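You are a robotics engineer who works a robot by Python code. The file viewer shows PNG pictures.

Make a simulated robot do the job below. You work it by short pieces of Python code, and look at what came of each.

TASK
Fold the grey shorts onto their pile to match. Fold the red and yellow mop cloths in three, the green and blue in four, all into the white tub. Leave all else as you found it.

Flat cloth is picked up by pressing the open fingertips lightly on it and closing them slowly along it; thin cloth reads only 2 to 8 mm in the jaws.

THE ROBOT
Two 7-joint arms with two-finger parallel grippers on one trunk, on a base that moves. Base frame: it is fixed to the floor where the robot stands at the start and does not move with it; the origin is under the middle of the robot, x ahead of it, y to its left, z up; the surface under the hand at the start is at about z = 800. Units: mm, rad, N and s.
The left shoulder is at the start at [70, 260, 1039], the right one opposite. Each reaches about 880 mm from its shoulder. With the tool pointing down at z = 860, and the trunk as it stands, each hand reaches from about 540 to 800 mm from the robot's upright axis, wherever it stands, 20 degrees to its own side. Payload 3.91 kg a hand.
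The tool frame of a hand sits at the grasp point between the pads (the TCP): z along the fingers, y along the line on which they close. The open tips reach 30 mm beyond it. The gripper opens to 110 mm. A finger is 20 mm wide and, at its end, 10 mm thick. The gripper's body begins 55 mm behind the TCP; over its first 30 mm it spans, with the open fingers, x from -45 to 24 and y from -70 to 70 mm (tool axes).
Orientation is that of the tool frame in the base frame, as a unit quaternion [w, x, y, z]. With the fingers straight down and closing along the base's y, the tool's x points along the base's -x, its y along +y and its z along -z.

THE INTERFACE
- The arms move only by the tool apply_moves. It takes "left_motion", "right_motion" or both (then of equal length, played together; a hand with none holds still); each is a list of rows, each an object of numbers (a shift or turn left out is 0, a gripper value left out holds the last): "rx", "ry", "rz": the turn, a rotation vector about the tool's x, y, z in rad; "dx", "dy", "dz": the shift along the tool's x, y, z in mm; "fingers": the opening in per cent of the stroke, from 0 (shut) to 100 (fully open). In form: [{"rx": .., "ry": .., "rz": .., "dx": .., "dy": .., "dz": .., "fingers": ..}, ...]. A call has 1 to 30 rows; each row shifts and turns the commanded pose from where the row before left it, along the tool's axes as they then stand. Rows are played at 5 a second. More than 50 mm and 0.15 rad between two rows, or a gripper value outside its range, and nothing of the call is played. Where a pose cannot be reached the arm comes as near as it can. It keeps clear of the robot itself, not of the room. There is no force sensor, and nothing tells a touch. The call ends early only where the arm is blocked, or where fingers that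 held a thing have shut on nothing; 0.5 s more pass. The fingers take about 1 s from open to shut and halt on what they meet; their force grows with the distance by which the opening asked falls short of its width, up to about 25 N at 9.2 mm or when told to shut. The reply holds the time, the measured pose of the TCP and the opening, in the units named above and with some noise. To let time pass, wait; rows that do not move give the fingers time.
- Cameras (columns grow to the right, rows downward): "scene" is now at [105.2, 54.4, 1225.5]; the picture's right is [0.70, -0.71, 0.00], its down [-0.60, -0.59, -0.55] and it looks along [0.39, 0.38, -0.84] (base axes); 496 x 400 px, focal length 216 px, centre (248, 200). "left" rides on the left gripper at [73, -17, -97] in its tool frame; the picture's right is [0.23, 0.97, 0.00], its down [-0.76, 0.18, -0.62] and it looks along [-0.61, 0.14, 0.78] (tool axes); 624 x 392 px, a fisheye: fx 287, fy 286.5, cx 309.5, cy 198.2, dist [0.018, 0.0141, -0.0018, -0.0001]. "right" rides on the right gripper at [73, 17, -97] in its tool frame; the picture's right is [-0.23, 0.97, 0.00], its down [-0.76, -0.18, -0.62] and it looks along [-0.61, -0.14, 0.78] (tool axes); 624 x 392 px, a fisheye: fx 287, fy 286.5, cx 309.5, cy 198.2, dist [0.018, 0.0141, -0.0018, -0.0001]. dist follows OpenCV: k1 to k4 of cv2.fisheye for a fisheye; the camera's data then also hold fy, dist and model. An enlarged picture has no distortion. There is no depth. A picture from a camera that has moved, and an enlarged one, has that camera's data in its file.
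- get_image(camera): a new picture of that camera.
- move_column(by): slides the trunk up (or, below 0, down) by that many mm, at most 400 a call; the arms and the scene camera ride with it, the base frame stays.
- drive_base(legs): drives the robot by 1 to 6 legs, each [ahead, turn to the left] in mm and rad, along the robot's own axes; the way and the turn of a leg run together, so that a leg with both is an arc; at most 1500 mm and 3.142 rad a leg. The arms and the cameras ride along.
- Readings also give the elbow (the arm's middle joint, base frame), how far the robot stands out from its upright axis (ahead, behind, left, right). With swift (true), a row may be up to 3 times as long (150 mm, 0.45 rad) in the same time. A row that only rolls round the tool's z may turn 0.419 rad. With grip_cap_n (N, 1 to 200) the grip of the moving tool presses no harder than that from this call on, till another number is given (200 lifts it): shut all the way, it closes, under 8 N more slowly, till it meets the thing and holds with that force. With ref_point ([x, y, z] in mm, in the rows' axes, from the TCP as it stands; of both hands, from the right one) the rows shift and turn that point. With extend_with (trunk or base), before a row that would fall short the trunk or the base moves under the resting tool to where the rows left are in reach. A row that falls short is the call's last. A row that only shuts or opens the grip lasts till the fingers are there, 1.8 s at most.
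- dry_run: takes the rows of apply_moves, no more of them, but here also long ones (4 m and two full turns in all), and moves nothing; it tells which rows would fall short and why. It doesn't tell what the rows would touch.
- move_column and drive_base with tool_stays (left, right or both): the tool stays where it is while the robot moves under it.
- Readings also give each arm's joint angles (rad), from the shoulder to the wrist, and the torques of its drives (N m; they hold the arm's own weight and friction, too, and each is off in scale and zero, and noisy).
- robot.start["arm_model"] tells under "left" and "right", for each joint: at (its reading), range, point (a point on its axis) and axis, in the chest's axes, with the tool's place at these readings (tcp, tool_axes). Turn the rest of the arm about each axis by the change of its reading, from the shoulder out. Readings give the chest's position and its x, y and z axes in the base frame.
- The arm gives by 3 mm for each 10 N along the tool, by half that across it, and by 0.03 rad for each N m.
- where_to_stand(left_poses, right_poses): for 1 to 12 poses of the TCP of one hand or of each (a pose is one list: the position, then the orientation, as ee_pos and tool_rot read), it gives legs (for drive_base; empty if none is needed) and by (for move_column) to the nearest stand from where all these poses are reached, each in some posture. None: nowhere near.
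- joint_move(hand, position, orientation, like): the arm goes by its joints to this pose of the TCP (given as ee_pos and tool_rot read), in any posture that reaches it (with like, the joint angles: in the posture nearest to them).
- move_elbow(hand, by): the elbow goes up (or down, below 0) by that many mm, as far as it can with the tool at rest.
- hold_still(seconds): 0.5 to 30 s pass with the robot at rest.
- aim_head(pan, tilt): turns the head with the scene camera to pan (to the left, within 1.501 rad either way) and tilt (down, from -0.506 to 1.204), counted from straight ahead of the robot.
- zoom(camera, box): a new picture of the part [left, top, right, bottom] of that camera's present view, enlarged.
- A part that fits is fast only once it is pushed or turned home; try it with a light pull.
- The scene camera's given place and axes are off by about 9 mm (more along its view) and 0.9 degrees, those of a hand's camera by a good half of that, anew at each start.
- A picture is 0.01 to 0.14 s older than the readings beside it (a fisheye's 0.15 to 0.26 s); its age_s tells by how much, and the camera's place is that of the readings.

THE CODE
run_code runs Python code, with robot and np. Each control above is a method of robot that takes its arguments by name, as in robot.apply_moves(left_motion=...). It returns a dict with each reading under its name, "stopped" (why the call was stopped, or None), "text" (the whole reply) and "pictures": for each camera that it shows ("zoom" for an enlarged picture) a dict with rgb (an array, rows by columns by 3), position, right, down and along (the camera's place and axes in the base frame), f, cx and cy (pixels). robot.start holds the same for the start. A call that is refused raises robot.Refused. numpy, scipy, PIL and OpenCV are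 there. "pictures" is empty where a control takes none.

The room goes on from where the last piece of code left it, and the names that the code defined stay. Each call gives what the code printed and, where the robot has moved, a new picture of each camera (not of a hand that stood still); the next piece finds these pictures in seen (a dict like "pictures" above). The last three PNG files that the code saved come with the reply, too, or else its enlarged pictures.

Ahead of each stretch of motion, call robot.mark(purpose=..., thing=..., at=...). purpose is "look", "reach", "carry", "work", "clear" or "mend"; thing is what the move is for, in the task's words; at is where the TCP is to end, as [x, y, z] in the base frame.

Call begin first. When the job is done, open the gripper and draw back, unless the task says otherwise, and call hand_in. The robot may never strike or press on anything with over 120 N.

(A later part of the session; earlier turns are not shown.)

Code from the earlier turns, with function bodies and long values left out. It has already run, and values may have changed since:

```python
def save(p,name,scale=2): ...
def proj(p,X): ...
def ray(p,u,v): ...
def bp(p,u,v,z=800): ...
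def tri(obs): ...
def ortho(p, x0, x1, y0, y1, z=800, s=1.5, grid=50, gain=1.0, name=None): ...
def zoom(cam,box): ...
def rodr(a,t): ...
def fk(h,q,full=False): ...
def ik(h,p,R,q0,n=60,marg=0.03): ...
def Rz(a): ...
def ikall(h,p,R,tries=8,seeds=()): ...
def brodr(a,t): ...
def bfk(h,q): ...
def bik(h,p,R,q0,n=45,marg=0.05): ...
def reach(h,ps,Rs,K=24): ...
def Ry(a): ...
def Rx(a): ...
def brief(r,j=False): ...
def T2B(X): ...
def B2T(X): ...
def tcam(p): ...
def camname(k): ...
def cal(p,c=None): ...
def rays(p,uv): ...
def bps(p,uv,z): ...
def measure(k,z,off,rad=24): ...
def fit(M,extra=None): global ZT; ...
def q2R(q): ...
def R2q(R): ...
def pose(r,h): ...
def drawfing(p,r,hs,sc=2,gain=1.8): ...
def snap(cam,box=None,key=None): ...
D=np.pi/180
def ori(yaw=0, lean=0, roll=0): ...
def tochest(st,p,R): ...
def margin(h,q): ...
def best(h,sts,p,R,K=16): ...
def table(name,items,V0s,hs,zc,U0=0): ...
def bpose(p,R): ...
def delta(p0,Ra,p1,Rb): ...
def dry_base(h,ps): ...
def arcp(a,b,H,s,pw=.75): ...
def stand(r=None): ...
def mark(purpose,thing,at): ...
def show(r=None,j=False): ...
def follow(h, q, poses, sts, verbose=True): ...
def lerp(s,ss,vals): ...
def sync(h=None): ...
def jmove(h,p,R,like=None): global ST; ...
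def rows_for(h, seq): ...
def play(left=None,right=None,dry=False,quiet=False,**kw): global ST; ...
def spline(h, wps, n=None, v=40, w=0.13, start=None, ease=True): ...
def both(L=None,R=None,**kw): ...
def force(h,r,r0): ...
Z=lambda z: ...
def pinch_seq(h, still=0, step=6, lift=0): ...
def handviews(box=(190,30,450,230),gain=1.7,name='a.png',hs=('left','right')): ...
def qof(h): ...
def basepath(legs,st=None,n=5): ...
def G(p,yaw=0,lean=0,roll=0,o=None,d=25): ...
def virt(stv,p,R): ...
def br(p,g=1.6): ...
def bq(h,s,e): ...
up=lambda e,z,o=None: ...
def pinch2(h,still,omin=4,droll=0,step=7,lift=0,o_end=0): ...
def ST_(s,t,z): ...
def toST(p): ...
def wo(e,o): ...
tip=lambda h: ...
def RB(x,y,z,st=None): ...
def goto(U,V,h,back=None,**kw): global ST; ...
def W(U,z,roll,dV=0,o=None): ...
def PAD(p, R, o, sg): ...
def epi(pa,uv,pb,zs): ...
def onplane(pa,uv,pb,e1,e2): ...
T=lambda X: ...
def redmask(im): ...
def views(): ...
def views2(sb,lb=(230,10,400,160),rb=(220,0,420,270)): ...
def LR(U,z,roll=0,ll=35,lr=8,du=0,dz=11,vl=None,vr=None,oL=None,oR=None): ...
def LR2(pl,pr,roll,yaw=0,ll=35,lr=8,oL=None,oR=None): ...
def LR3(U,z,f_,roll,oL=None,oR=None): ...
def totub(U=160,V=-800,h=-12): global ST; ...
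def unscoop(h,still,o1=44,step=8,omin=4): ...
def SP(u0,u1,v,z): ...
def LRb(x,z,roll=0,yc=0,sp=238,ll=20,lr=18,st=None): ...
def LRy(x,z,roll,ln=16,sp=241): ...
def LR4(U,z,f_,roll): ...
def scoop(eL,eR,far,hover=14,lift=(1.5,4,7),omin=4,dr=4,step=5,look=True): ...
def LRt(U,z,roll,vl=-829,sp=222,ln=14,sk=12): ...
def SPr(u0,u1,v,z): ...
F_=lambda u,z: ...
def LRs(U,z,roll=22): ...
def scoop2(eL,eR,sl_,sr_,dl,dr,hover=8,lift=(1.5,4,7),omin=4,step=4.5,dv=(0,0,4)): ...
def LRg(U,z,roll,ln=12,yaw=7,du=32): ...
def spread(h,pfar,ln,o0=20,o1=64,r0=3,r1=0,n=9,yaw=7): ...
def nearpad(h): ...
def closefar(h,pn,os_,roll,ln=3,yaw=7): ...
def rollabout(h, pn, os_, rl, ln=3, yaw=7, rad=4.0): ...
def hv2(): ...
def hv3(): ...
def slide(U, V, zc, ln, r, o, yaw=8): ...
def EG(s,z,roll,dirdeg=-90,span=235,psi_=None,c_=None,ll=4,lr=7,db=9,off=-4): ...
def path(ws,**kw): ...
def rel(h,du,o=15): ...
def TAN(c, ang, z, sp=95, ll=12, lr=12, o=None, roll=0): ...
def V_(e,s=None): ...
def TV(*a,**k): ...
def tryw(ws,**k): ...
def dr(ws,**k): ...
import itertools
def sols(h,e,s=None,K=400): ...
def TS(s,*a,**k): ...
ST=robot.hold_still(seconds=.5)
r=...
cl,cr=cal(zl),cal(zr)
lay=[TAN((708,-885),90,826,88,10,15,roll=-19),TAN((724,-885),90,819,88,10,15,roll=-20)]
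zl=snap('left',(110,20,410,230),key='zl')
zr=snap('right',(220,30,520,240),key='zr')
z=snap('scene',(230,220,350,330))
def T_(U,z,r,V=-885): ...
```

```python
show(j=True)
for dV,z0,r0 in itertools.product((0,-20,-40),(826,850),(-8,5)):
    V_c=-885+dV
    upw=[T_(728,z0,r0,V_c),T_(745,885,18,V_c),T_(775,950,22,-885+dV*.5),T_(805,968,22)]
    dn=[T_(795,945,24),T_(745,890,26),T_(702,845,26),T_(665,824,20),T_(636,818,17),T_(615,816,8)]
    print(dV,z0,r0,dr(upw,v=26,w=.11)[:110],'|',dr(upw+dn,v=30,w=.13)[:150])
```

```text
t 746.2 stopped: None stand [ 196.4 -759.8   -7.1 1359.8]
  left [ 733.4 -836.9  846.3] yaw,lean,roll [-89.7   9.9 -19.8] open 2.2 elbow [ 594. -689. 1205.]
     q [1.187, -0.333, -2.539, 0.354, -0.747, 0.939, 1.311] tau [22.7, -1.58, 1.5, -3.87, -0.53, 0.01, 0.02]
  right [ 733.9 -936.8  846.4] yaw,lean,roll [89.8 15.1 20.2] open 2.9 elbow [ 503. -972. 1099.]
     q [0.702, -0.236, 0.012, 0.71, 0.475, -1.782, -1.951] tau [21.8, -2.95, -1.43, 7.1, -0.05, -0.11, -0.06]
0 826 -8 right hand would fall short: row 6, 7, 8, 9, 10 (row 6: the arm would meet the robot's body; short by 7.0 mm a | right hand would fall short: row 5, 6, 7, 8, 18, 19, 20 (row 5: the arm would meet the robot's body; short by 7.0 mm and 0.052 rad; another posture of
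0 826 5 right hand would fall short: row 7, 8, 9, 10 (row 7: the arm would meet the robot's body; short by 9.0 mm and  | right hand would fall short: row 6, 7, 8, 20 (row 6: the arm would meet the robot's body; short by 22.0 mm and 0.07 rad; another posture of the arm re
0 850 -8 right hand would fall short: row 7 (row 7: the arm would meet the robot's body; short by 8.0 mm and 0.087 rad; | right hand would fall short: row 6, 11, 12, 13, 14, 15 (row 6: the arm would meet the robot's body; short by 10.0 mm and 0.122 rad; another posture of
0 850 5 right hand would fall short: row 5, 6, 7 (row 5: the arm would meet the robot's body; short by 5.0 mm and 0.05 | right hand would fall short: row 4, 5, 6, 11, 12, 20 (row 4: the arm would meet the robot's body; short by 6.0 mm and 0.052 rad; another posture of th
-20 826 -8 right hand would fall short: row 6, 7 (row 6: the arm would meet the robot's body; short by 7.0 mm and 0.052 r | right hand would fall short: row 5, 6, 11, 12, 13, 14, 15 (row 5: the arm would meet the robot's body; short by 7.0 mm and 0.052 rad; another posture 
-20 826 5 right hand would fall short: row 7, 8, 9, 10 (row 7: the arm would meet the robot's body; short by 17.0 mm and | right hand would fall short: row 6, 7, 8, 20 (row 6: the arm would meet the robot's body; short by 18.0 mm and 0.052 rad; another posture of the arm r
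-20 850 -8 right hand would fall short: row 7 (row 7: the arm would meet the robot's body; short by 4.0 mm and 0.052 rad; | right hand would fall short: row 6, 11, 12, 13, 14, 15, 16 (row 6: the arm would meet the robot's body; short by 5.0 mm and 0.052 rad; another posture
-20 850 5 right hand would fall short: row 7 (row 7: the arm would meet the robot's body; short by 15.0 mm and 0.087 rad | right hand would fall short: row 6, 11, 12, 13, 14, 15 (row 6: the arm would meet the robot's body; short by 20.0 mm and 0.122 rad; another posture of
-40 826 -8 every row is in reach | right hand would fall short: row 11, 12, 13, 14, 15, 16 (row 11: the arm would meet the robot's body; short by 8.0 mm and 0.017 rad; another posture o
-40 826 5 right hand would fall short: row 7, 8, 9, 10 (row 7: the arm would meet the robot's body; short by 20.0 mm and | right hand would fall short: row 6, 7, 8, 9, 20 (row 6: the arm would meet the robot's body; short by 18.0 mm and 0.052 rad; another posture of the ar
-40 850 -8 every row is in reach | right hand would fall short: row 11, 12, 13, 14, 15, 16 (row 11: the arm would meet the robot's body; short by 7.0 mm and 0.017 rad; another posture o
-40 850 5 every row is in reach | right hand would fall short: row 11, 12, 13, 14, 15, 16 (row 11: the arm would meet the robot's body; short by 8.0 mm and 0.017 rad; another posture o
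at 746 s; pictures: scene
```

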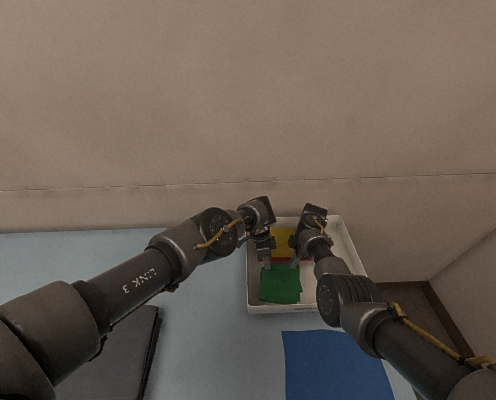

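```python
for dz,r1,dV in itertools.product((0,-40),(-12,-5,2),(0,)):
    s=(stand()[0],stand()[1],stand()[2],stand()[3]+dz)
    w=[TS(s,(742,-885+dV),90,824,88,10,15,roll=(r1-20)/2),TS(s,(770,-885+dV),90,825,88,10,15,roll=r1)]
    print(dz,r1,dr(w,v=8,w=.07)[:260])
zr3=snap('right',(190,60,330,200),key='zr3');save(br(zr3,1.6),'b.png',1.4)
```

```text
0 -12 left hand would fall short: row 7 (row 7: joint 3 at its end (1 is at the shoulder); short by 7.0 mm and 0.017 rad; another posture of the arm reaches the last pose; with extend_with the robot looks for a place from which the rows are in reach)
0 -5 every row is in reach
0 2 every row is in reach
-40 -12 every row is in reach
-40 -5 every row is in reach
-40 2 every row is in reach
at 746 s; pictures: scene, b.png
```

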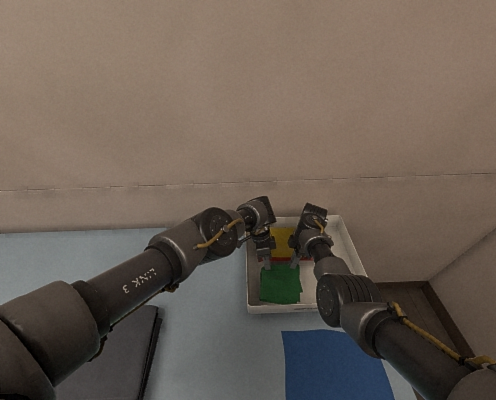

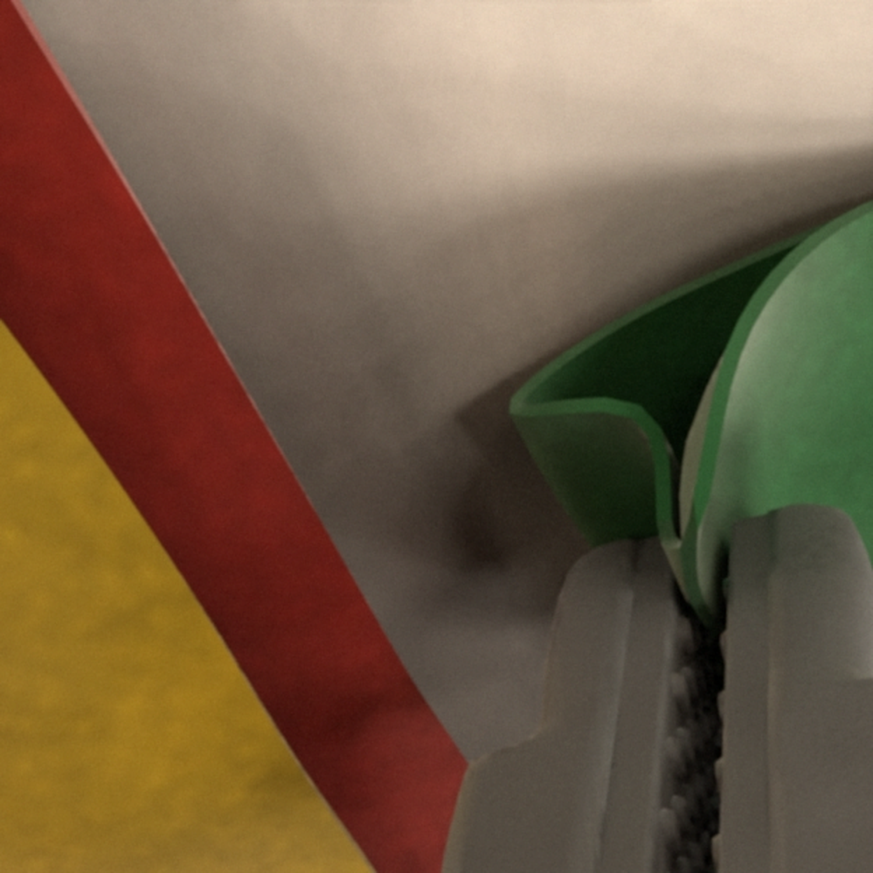

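```python
w=[T_(731,829,-17),T_(756,829,-11)]
if tryw(w,v=7,w=.07):play(**path(w,v=7,w=.07),quiet=True)
show()
def tubv():
    global zl,zr,z
    zl=snap('left',(140,20,410,230),key='zl');zr=snap('right',(220,30,500,240),key='zr');save(np.concatenate([br(zl,1.7),br(zr,1.5)],1),'a.png',1.2)
    z=snap('scene',(230,210,360,330));ortho(cal(z),570,930,-1110,-770,812,s=2.6,grid=20,gain=1.5,name='o.png')
tubv()
```

```text
7 every row is in reach
t 748.1 stopped: None stand [ 196.3 -759.9   -7.1 1361.5]
  left [ 760.6 -836.7  857.7] yaw,lean,roll [-90.   10.1 -11.2] open 2.2 elbow [ 615. -672. 1230.]
  right [ 760.8 -936.7  857.3] yaw,lean,roll [89.8 15.3 11.1] open 2.9 elbow [ 497. -967. 1095.]
at 748 s; pictures: scene, right, left, a.png, o.png
```

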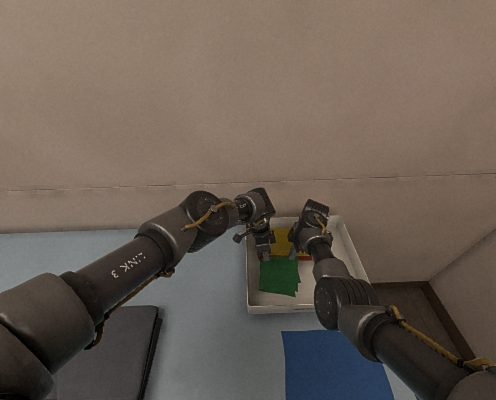

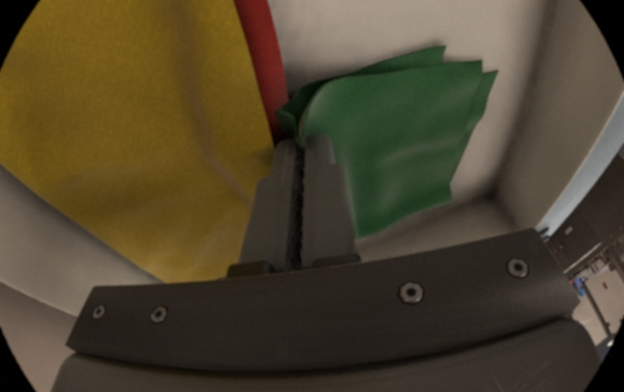

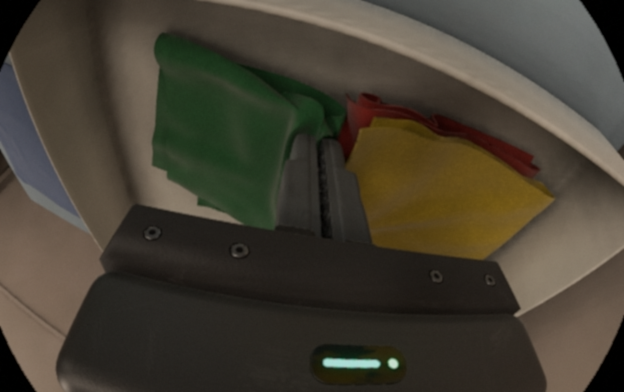

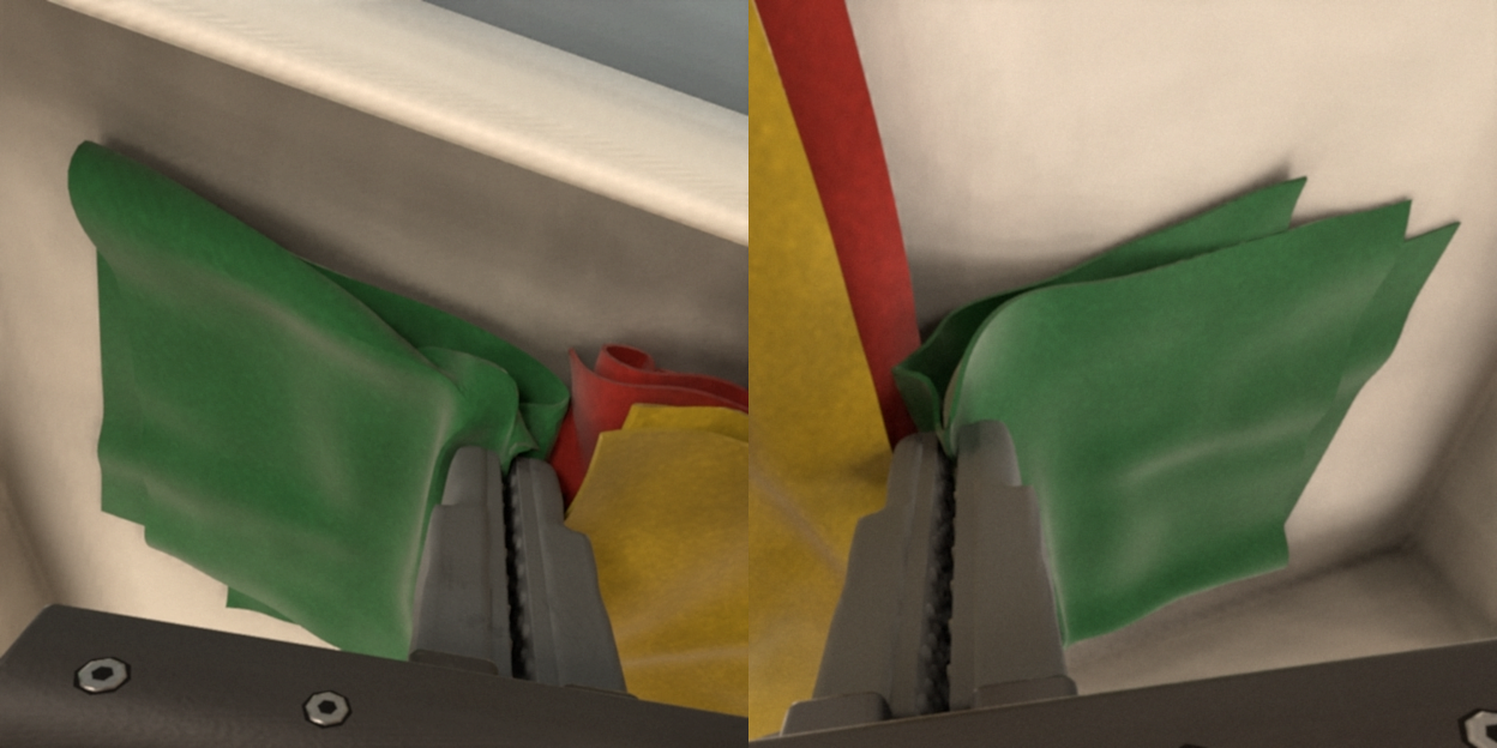

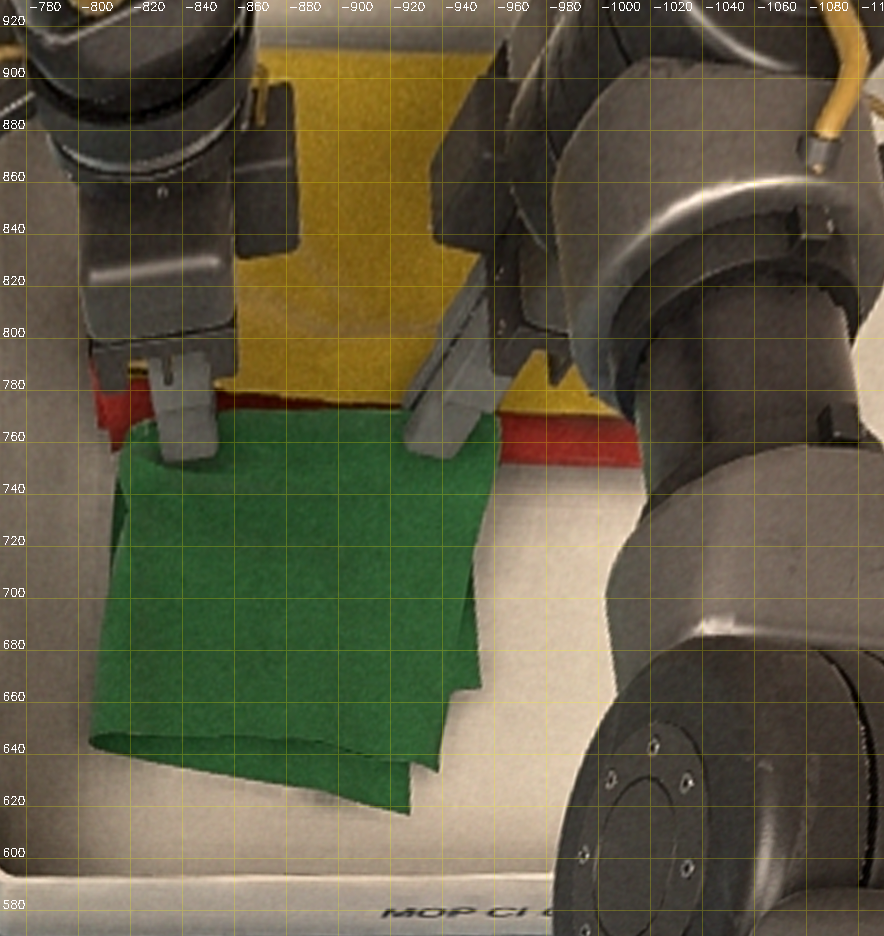

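```python
for r_,z_ in((10,832),(5,830),(14,836)):
    w=[T_(735,830,-4),T_(722,z_,r_)]
    if tryw(w,v=10,w=.09):play(**path(w,v=10,w=.09),quiet=True);break
show(j=True);tubv()
```

```text
8 every row is in reach
t 751.6 stopped: None stand [ 196.2 -759.7   -7.1 1360.6]
  left [ 716.6 -836.9  861.4] yaw,lean,roll [-90.   10.1  10.2] open 2.2 elbow [ 651. -599. 1255.]
     q [1.33, -0.049, -2.143, 1.269, -0.775, -0.23, 1.443] tau [21.93, -0.71, 5.61, -0.26, -0.47, -0.28, 0.05]
  right [ 716.9 -935.6  861. ] yaw,lean,roll [89.9 15.  -9.7] open 2.9 elbow [ 419. -982. 1032.]
     q [0.419, -0.199, 0.265, 1.279, -1.272, -1.555, -0.625] tau [17.68, -1.72, -1.19, 7.15, 0.1, -0.24, -0.18]
at 752 s; pictures: scene, right, left, a.png, o.png
```

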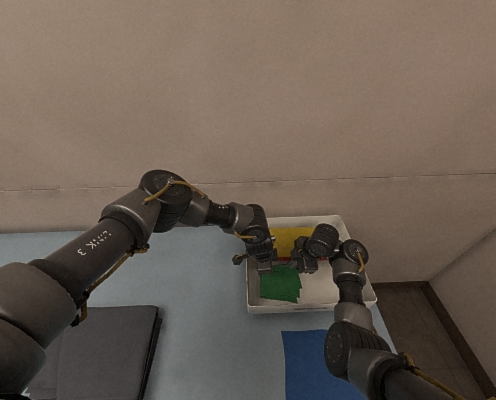

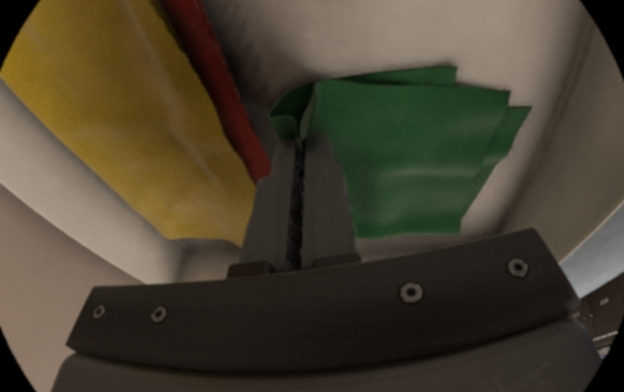

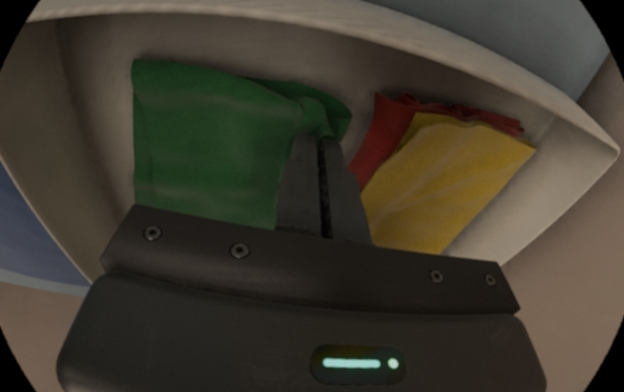

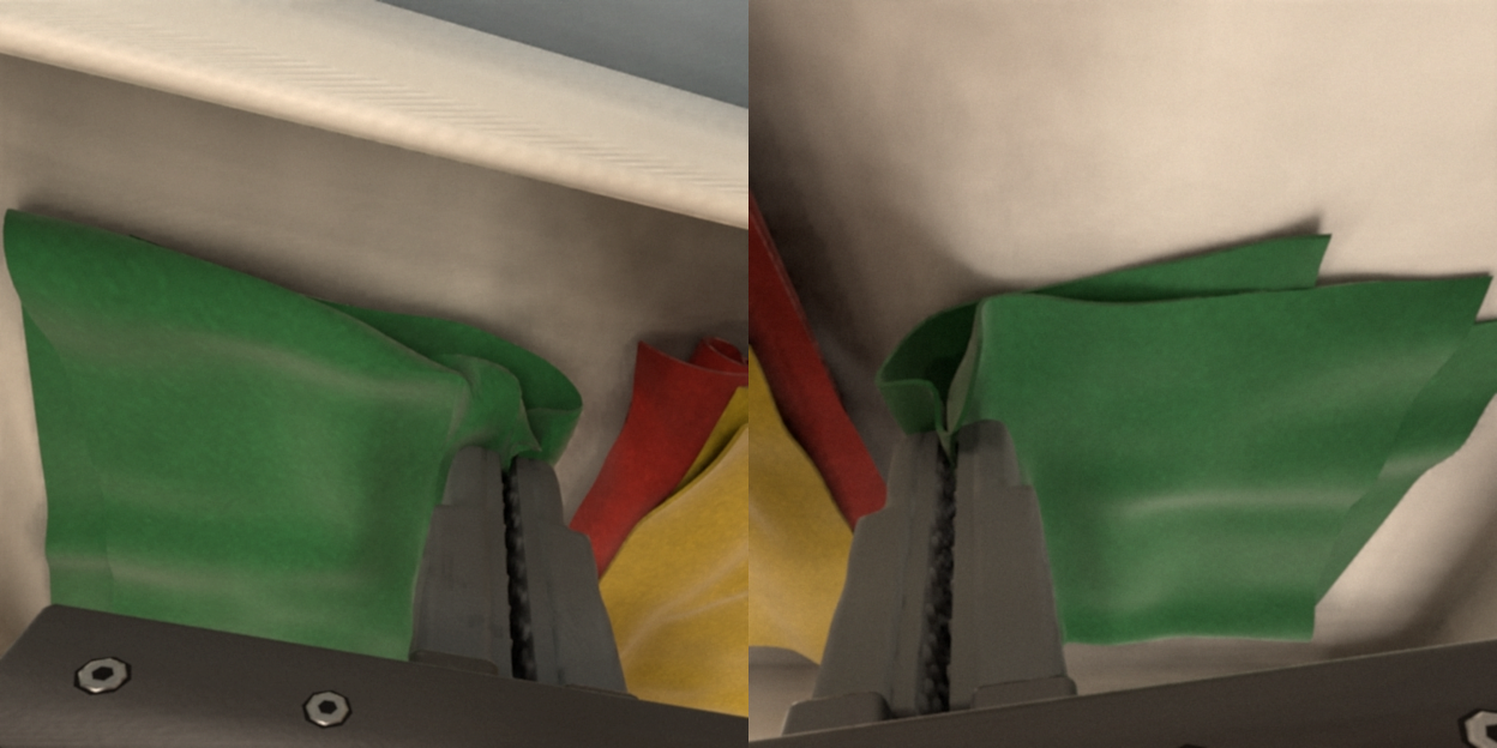

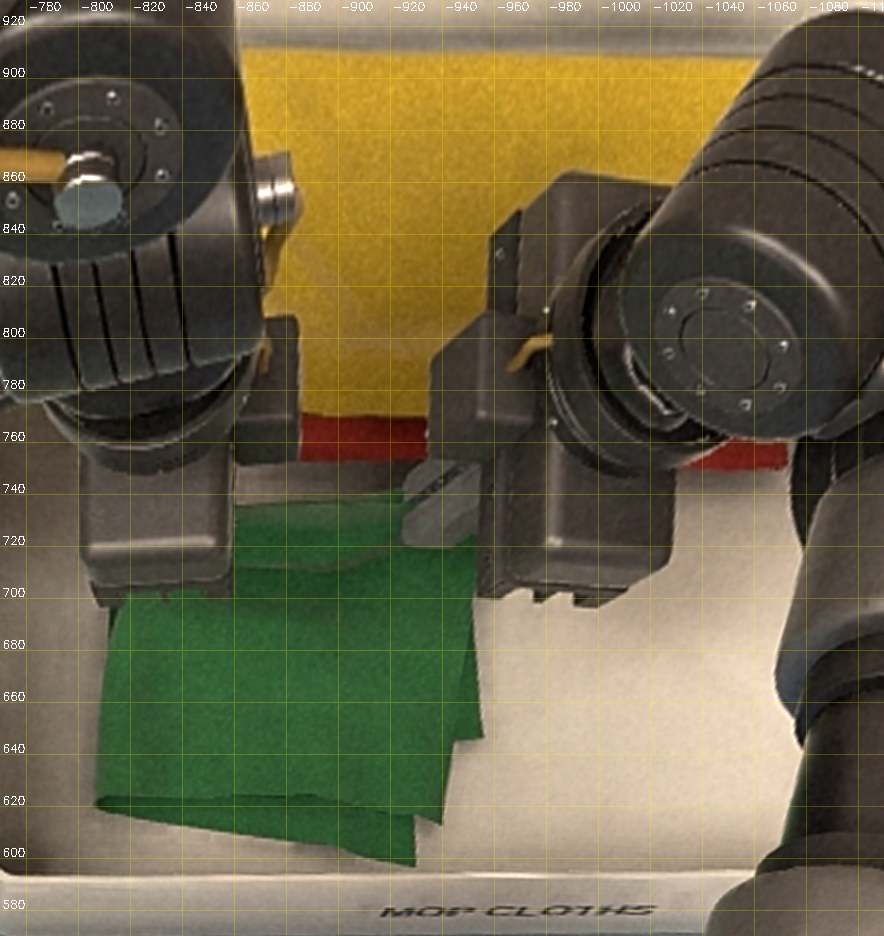

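```python
ST=robot.move_elbow(hand='right',by=190);show(j=True)
upw=[T_(735,900,12),T_(765,955,14),T_(800,968,16)]
dn=[T_(790,945,22),T_(745,890,26),T_(702,845,26),T_(665,824,20),T_(636,818,17),T_(615,816,8)]
print(dr(upw,v=30,w=.11)[:200],'|',dr(upw+dn,v=30,w=.13)[:300])
```

```text
t 752.5 stopped: None stand [ 196.5 -759.9   -7.1 1359.5]
  left [ 716.6 -837.3  861.1] yaw,lean,roll [-90.   10.1  10.2] open 2.2 elbow [ 652. -599. 1254.]
     q [1.332, -0.049, -2.143, 1.272, -0.775, -0.232, 1.445] tau [22.64, 0.25, 5.77, -0.15, -0.7, -0.26, 0.03]
  right [ 716.3 -936.4  860. ] yaw,lean,roll [ 90.   15.1 -10. ] open 2.9 elbow [  431. -1015.  1036.]
     q [0.461, -0.105, 0.127, 1.225, -1.463, -1.426, -0.325] tau [18.8, -1.16, -0.04, 7.49, 0.2, -0.4, -0.14]
right hand would fall short: row 2, 3, 4, 5 (row 2: the arm would meet the robot's body; short by 26.0 mm and 0.017 rad; another posture of the arm reaches the last pose; with extend_with the robot lo | right hand would fall short: row 2, 3, 4, 5 (row 2: the arm would meet the robot's body; short by 26.0 mm and 0.017 rad; another posture of the arm reaches the last pose; with extend_with the robot looks for a place from which the rows are in reach)
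at 752 s; pictures: scene
```

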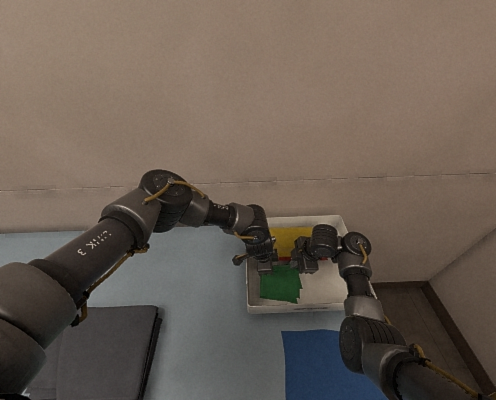

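```python
def peak(e):
    q=sols('right',e,K=500);q=q[(q[:,5]>-1.57)];q=q[np.argsort(-q[:,2])]
    gaps=np.diff(q[:,2]);return round(float(q[:,4].min()),2),round(float(gaps.min()),2),np.round(q[np.argmin(gaps),2],2)
for U_,z_,r_ in((722,832,10),(722,832,18),(722,832,25),(730,826,16),(722,850,25),(722,870,30)):
    print(U_,z_,r_,peak(T_(U_,z_,r_)[1]),dr([T_(U_,z_+.5,r_)],v=10,w=.08)[:120])
```

```text
722 832 10 (-1.47, -0.39, np.float64(0.12)) every row is in reach
722 832 18 (-1.27, -0.09, np.float64(-0.06)) every row is in reach
722 832 25 (-1.01, -0.07, np.float64(-1.81)) every row is in reach
730 826 16 (-1.26, -0.06, np.float64(-0.53)) every row is in reach
722 850 25 (-1.14, -0.06, np.float64(-0.8)) every row is in reach
722 870 30 (-1.06, -0.06, np.float64(-2.14)) every row is in reach
at 752 s; pictures: scene
```

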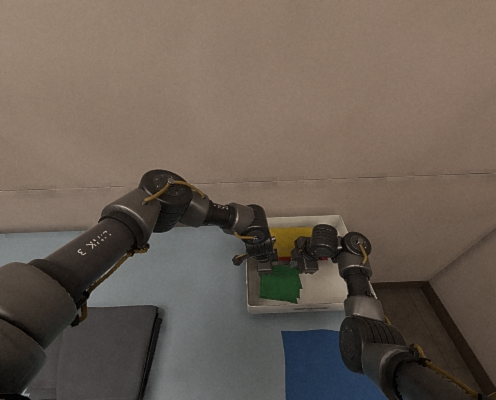

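```python
w=[T_(724,848,24)]
if tryw(w,v=12,w=.09):
    play(**path(w,v=12,w=.09),quiet=True)
    ST=robot.move_elbow(hand='right',by=200);show(j=True)
upw=[T_(740,910,20),T_(768,958,18),T_(800,968,18)]
print(dr(upw,v=30,w=.11)[:200],'|',dr(upw+dn,v=30,w=.13)[:300])
```

```text
5 every row is in reach
t 756.4 stopped: None stand [ 196.7 -759.3   -7.1 1360.7]
  left [ 712.3 -836.   874.8] yaw,lean,roll [-89.9   9.9  23.7] open 2.2 elbow [ 652. -602. 1259.]
     q [1.344, -0.058, -2.176, 1.438, -0.787, -0.569, 1.546] tau [21.76, -0.47, 6.44, 0.35, -0.4, -0.47, 0.02]
  right [ 711.9 -935.8  874.6] yaw,lean,roll [ 89.9  15.2 -24.1] open 2.9 elbow [  528. -1212.  1209.]
     q [1.147, 0.478, -1.836, 1.621, -0.586, -0.532, 0.681] tau [21.5, 1.85, 5.93, 2.33, 0.44, -0.51, -0.14]
every row is in reach | every row is in reach
at 757 s; pictures: scene, right, left
```

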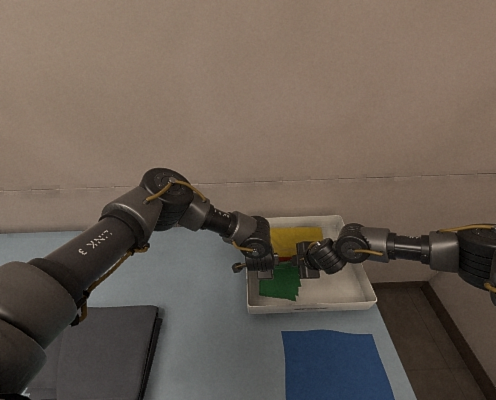

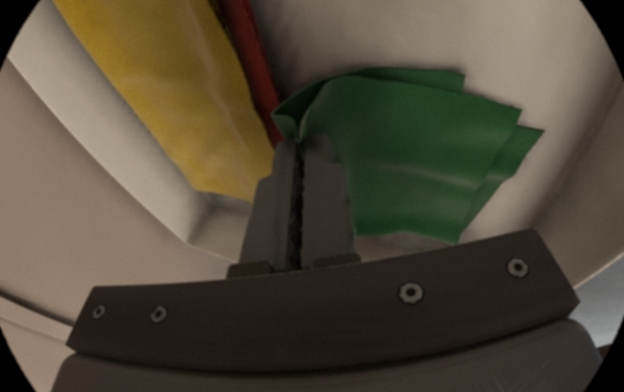

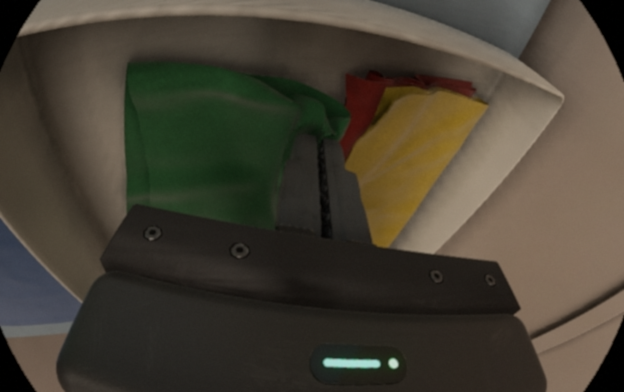

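```python
upw=[T_(738,915,22),T_(775,965,24),T_(832,972,28)]
if tryw(upw,v=30,w=.11):play(**path(upw,v=30,w=.11),quiet=True)
show()
zl=snap('left',(150,0,470,260),key='zl');zr=snap('right',(150,0,470,260),key='zr');save(np.concatenate([br(zl,1.6),br(zr,1.4)],1),'a.png',1.2)
z=snap('scene',(220,170,380,330));save(br(z,1.4),'c.png',1.5)
```

```text
9 every row is in reach
t 758.9 stopped: None stand [ 196.4 -759.9   -7.1 1355.2]
  left [ 818.6 -836.2  998.9] yaw,lean,roll [-90.4   9.9  27.7] open 2.2 elbow [ 669. -586. 1349.]
  right [ 817.8 -936.5  998.6] yaw,lean,roll [ 89.8  15.1 -27.9] open 2.9 elbow [  567. -1194.  1287.]
at 759 s; pictures: scene, right, left, a.png, c.png
```

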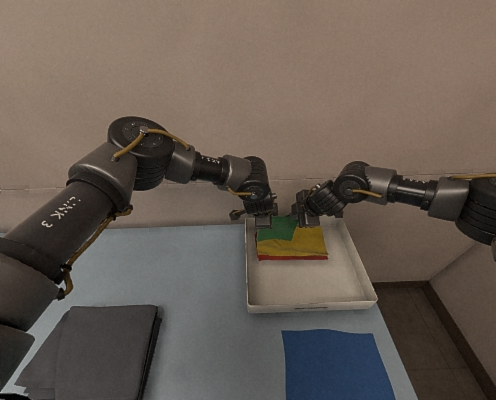

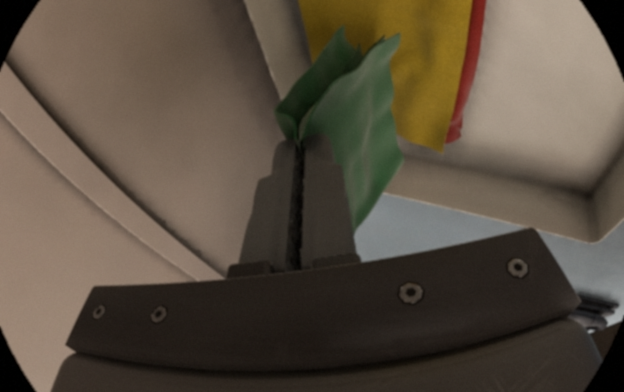

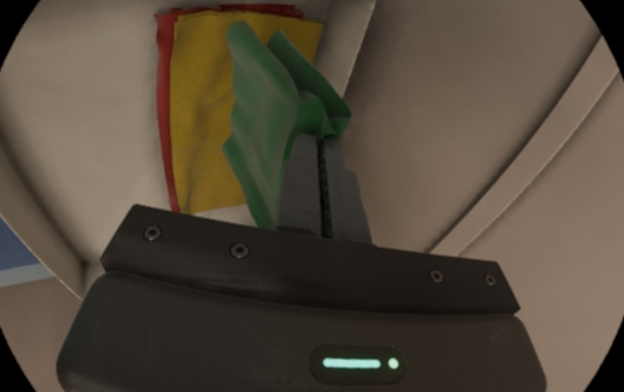

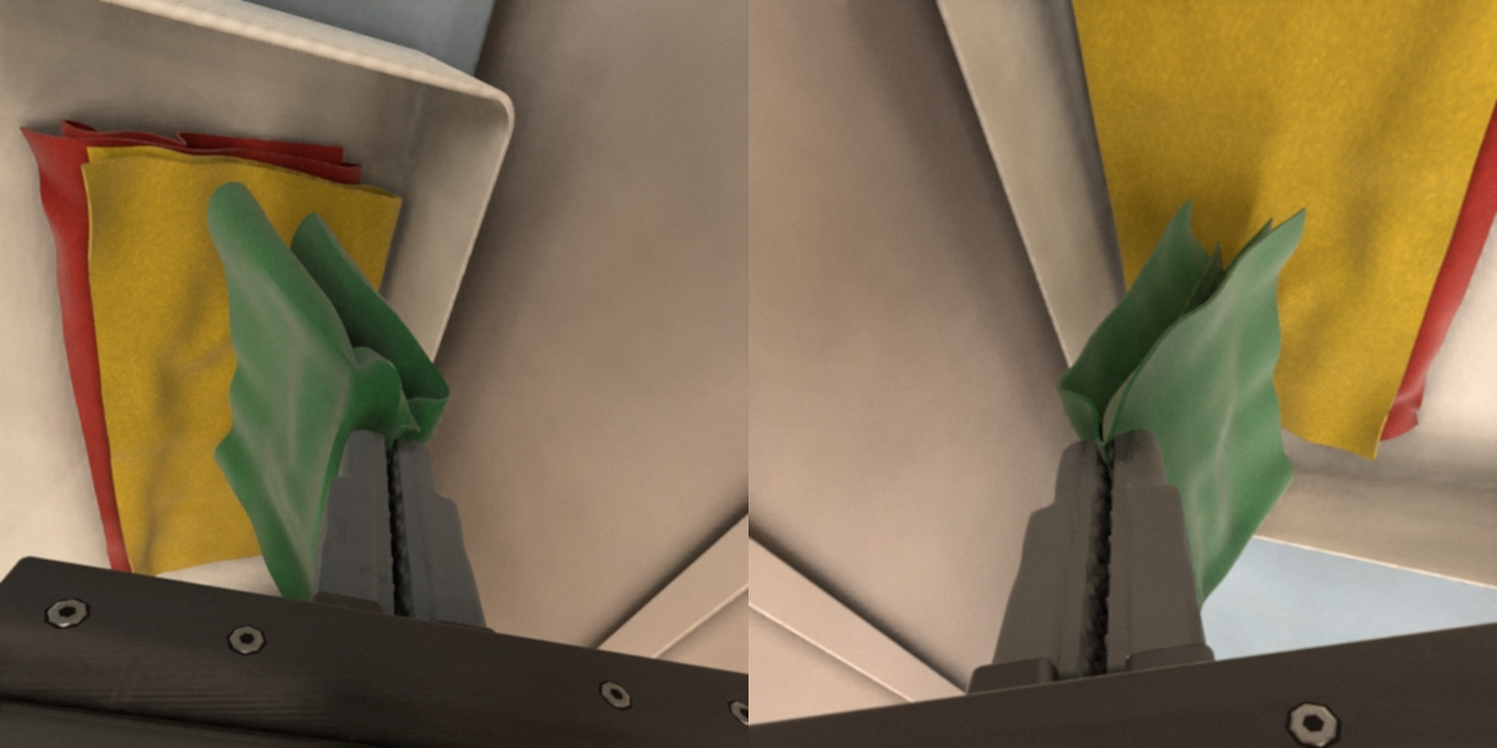

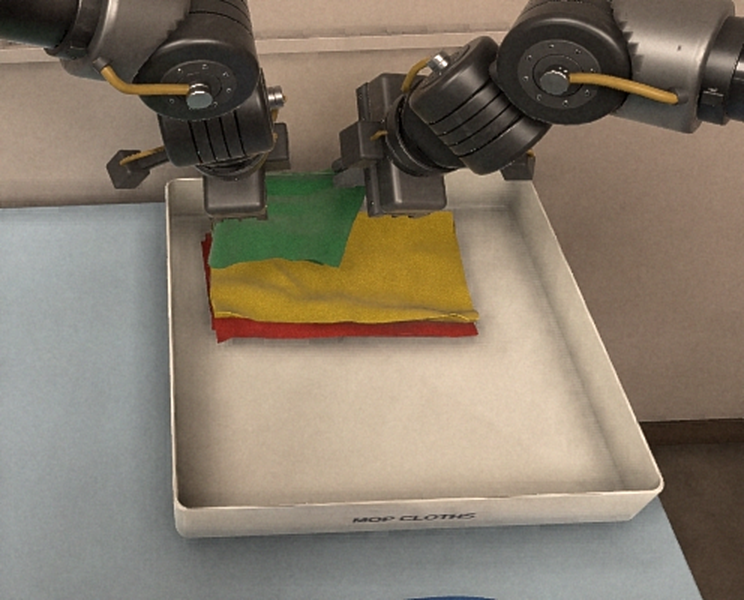

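```python
dn1=[T_(826,950,30),T_(796,926,36),T_(757,882,41),T_(724,846,41)]
if tryw(dn1,v=16,w=.08):play(**path(dn1,v=16,w=.08),quiet=True)
show()
zl=snap('left',(220,20,500,230),key='zl');zr=snap('right',(130,20,410,230),key='zr');save(np.concatenate([br(zl,1.7),br(zr,1.5)],1),'a.png',1.2)
z=snap('scene',(230,210,360,330));ortho(cal(z),570,930,-1110,-770,825,s=2.6,grid=20,gain=1.5,name='o.png');
```

```text
14 every row is in reach
t 762.5 stopped: None stand [ 196.5 -759.7   -7.1 1355.5]
  left [ 705.4 -836.1  869.3] yaw,lean,roll [-90.4   9.8  41. ] open 2.2 elbow [ 639. -604. 1218.]
  right [ 704.7 -936.   868.5] yaw,lean,roll [ 89.9  15.  -40.7] open 2.9 elbow [  499. -1231.  1177.]
at 763 s; pictures: scene, right, left, a.png, o.png
```

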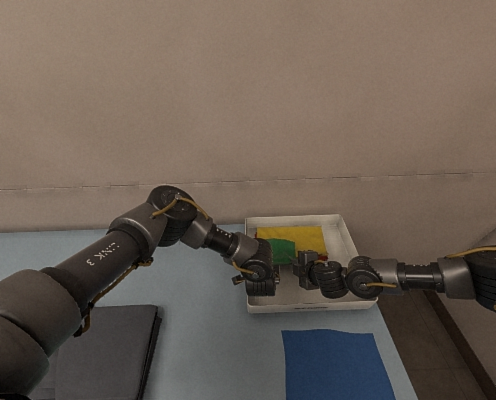

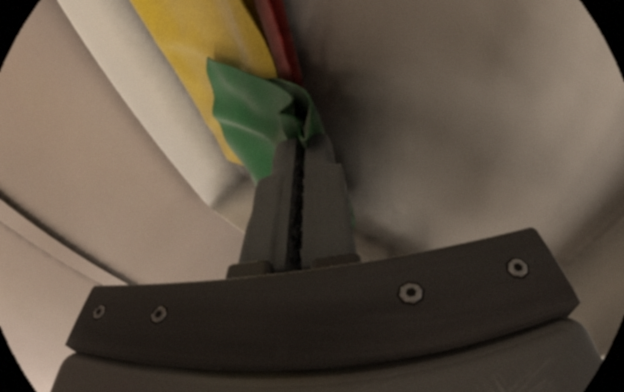

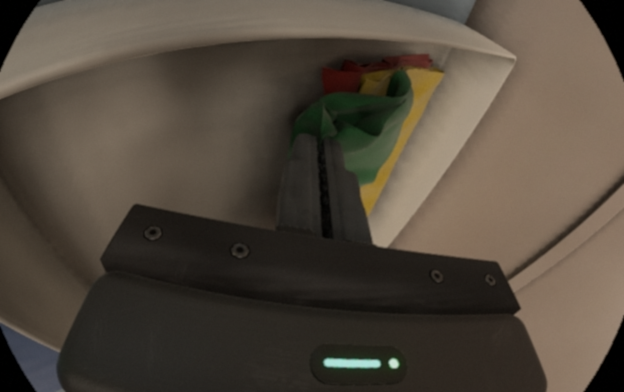

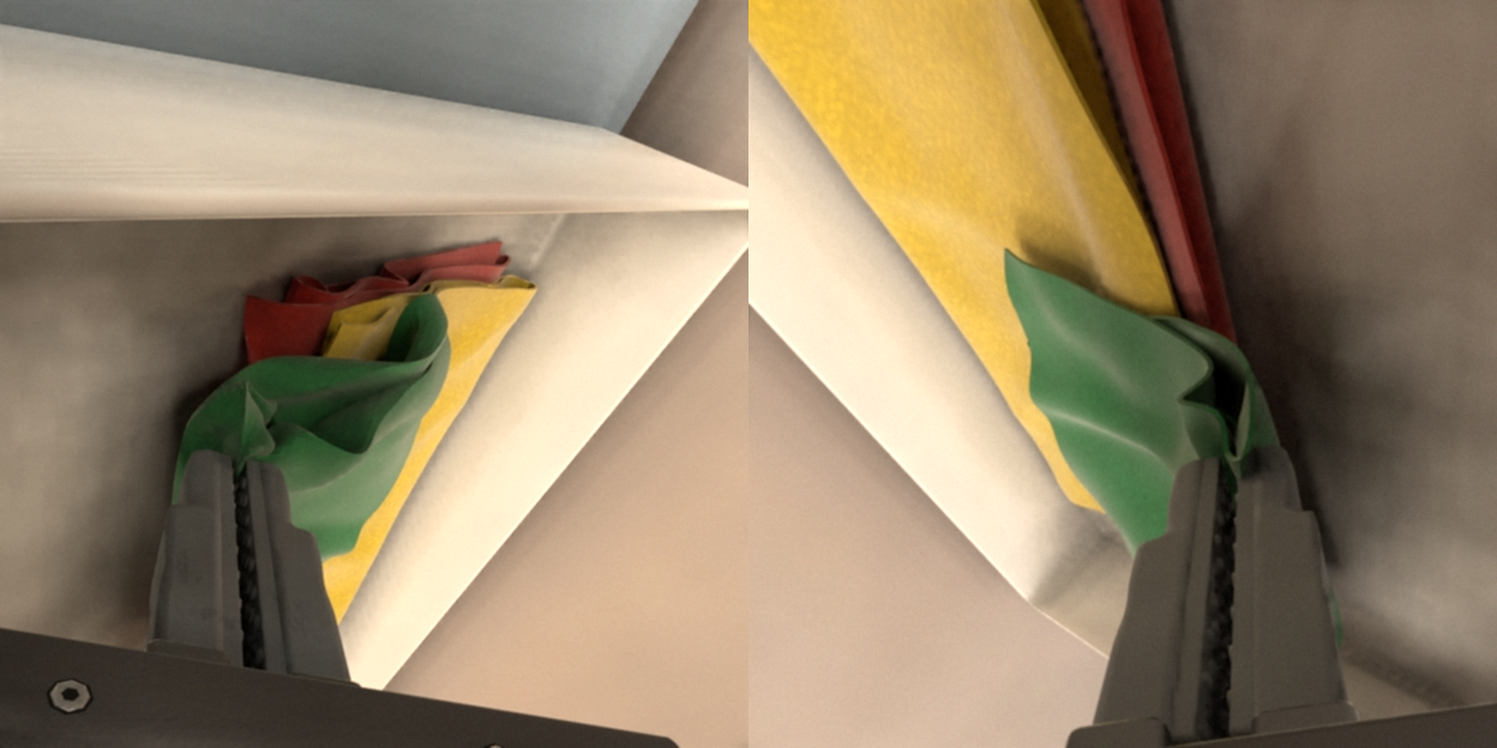

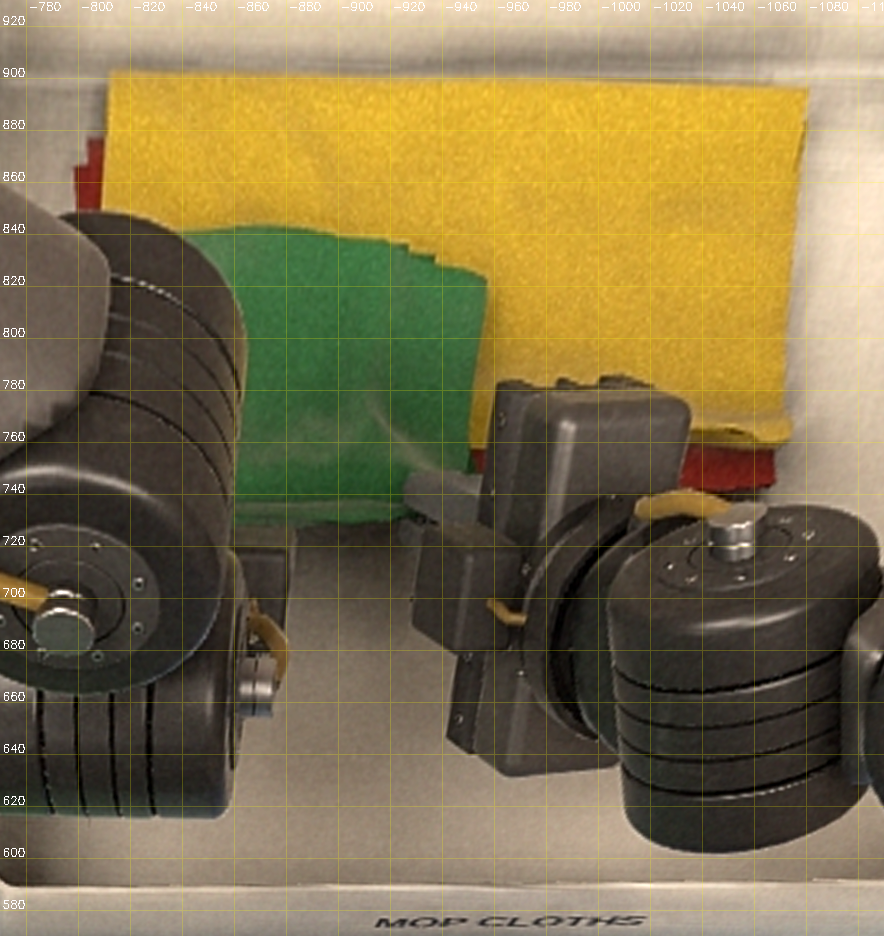

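```python
zl=snap('left',(275,50,435,190),key='zl');zr=snap('right',(195,40,365,190),key='zr');save(br(zl,2.2),'a.png',1.5);save(br(zr,2.0),'b.png',1.5)
```

```text
at 763 s; pictures: a.png, b.png
```

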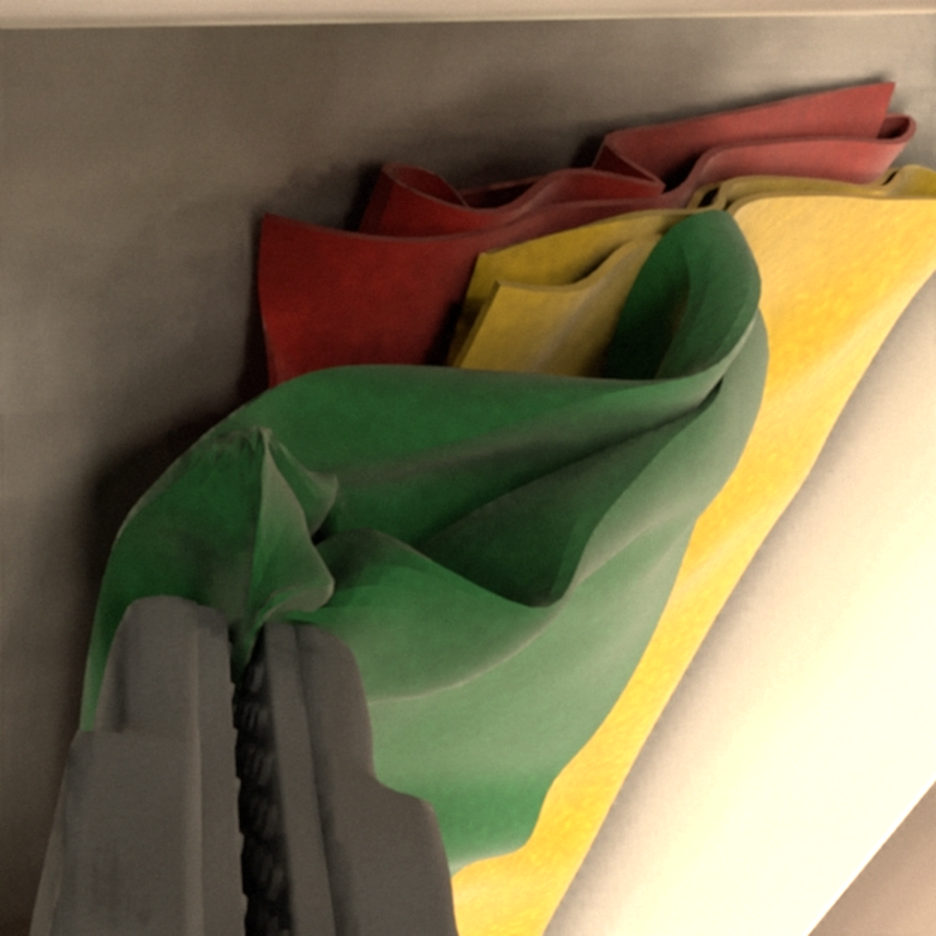

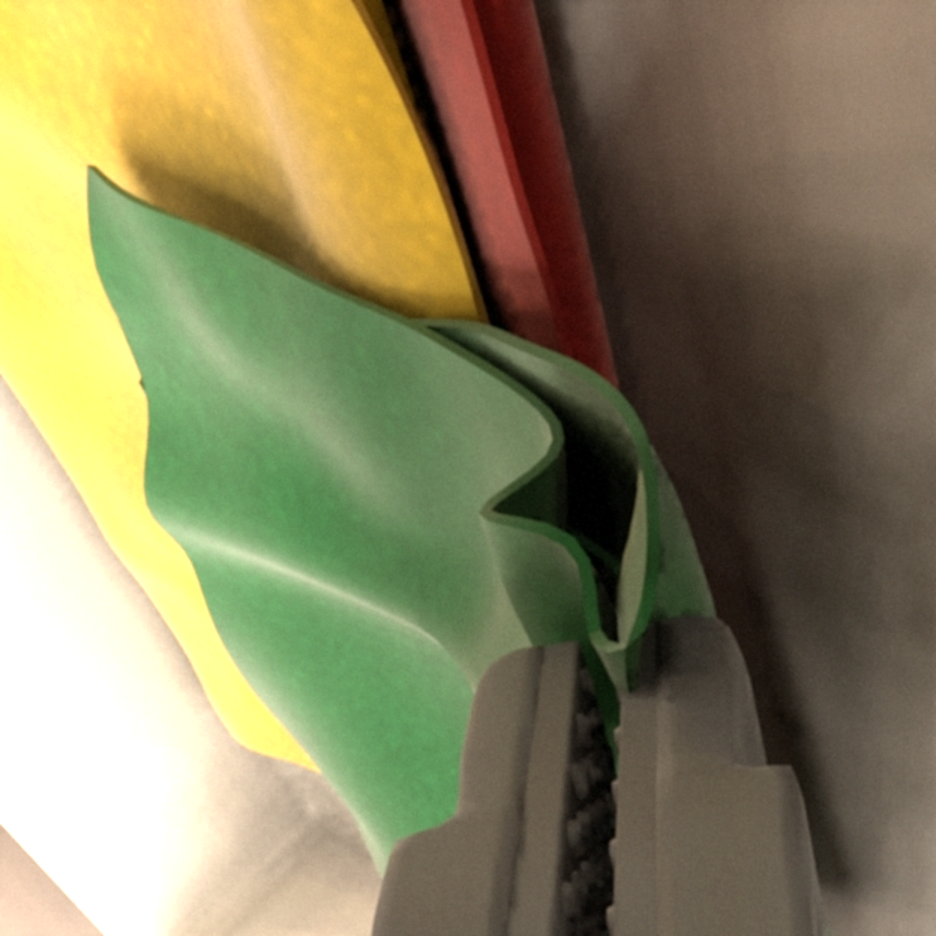

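```python
dn2=[T_(698,838,32),T_(666,828,21),T_(638,822,17),T_(617,820,8)]
if tryw(dn2,v=11,w=.07):play(**path(dn2,v=11,w=.07),quiet=True)
show()
zl=snap('left',(230,20,510,230),key='zl');zr=snap('right',(120,20,400,230),key='zr');save(np.concatenate([br(zl,1.7),br(zr,1.5)],1),'a.png',1.2)
z=snap('scene',(230,210,360,330));ortho(cal(z),570,930,-1110,-770,815,s=2.6,grid=20,gain=1.5,name='o.png');
```

```text
12 every row is in reach
t 765.4 stopped: None stand [ 196.2 -760.1   -7.1 1355.2]
  left [ 613.5 -836.1  849.8] yaw,lean,roll [-90.1  10.    8.1] open 2.2 elbow [ 639. -579. 1203.]
  right [ 612.3 -936.4  849.4] yaw,lean,roll [90.  15.  -8.1] open 2.9 elbow [  521. -1218.  1197.]
at 765 s; pictures: scene, right, left, a.png, o.png
```

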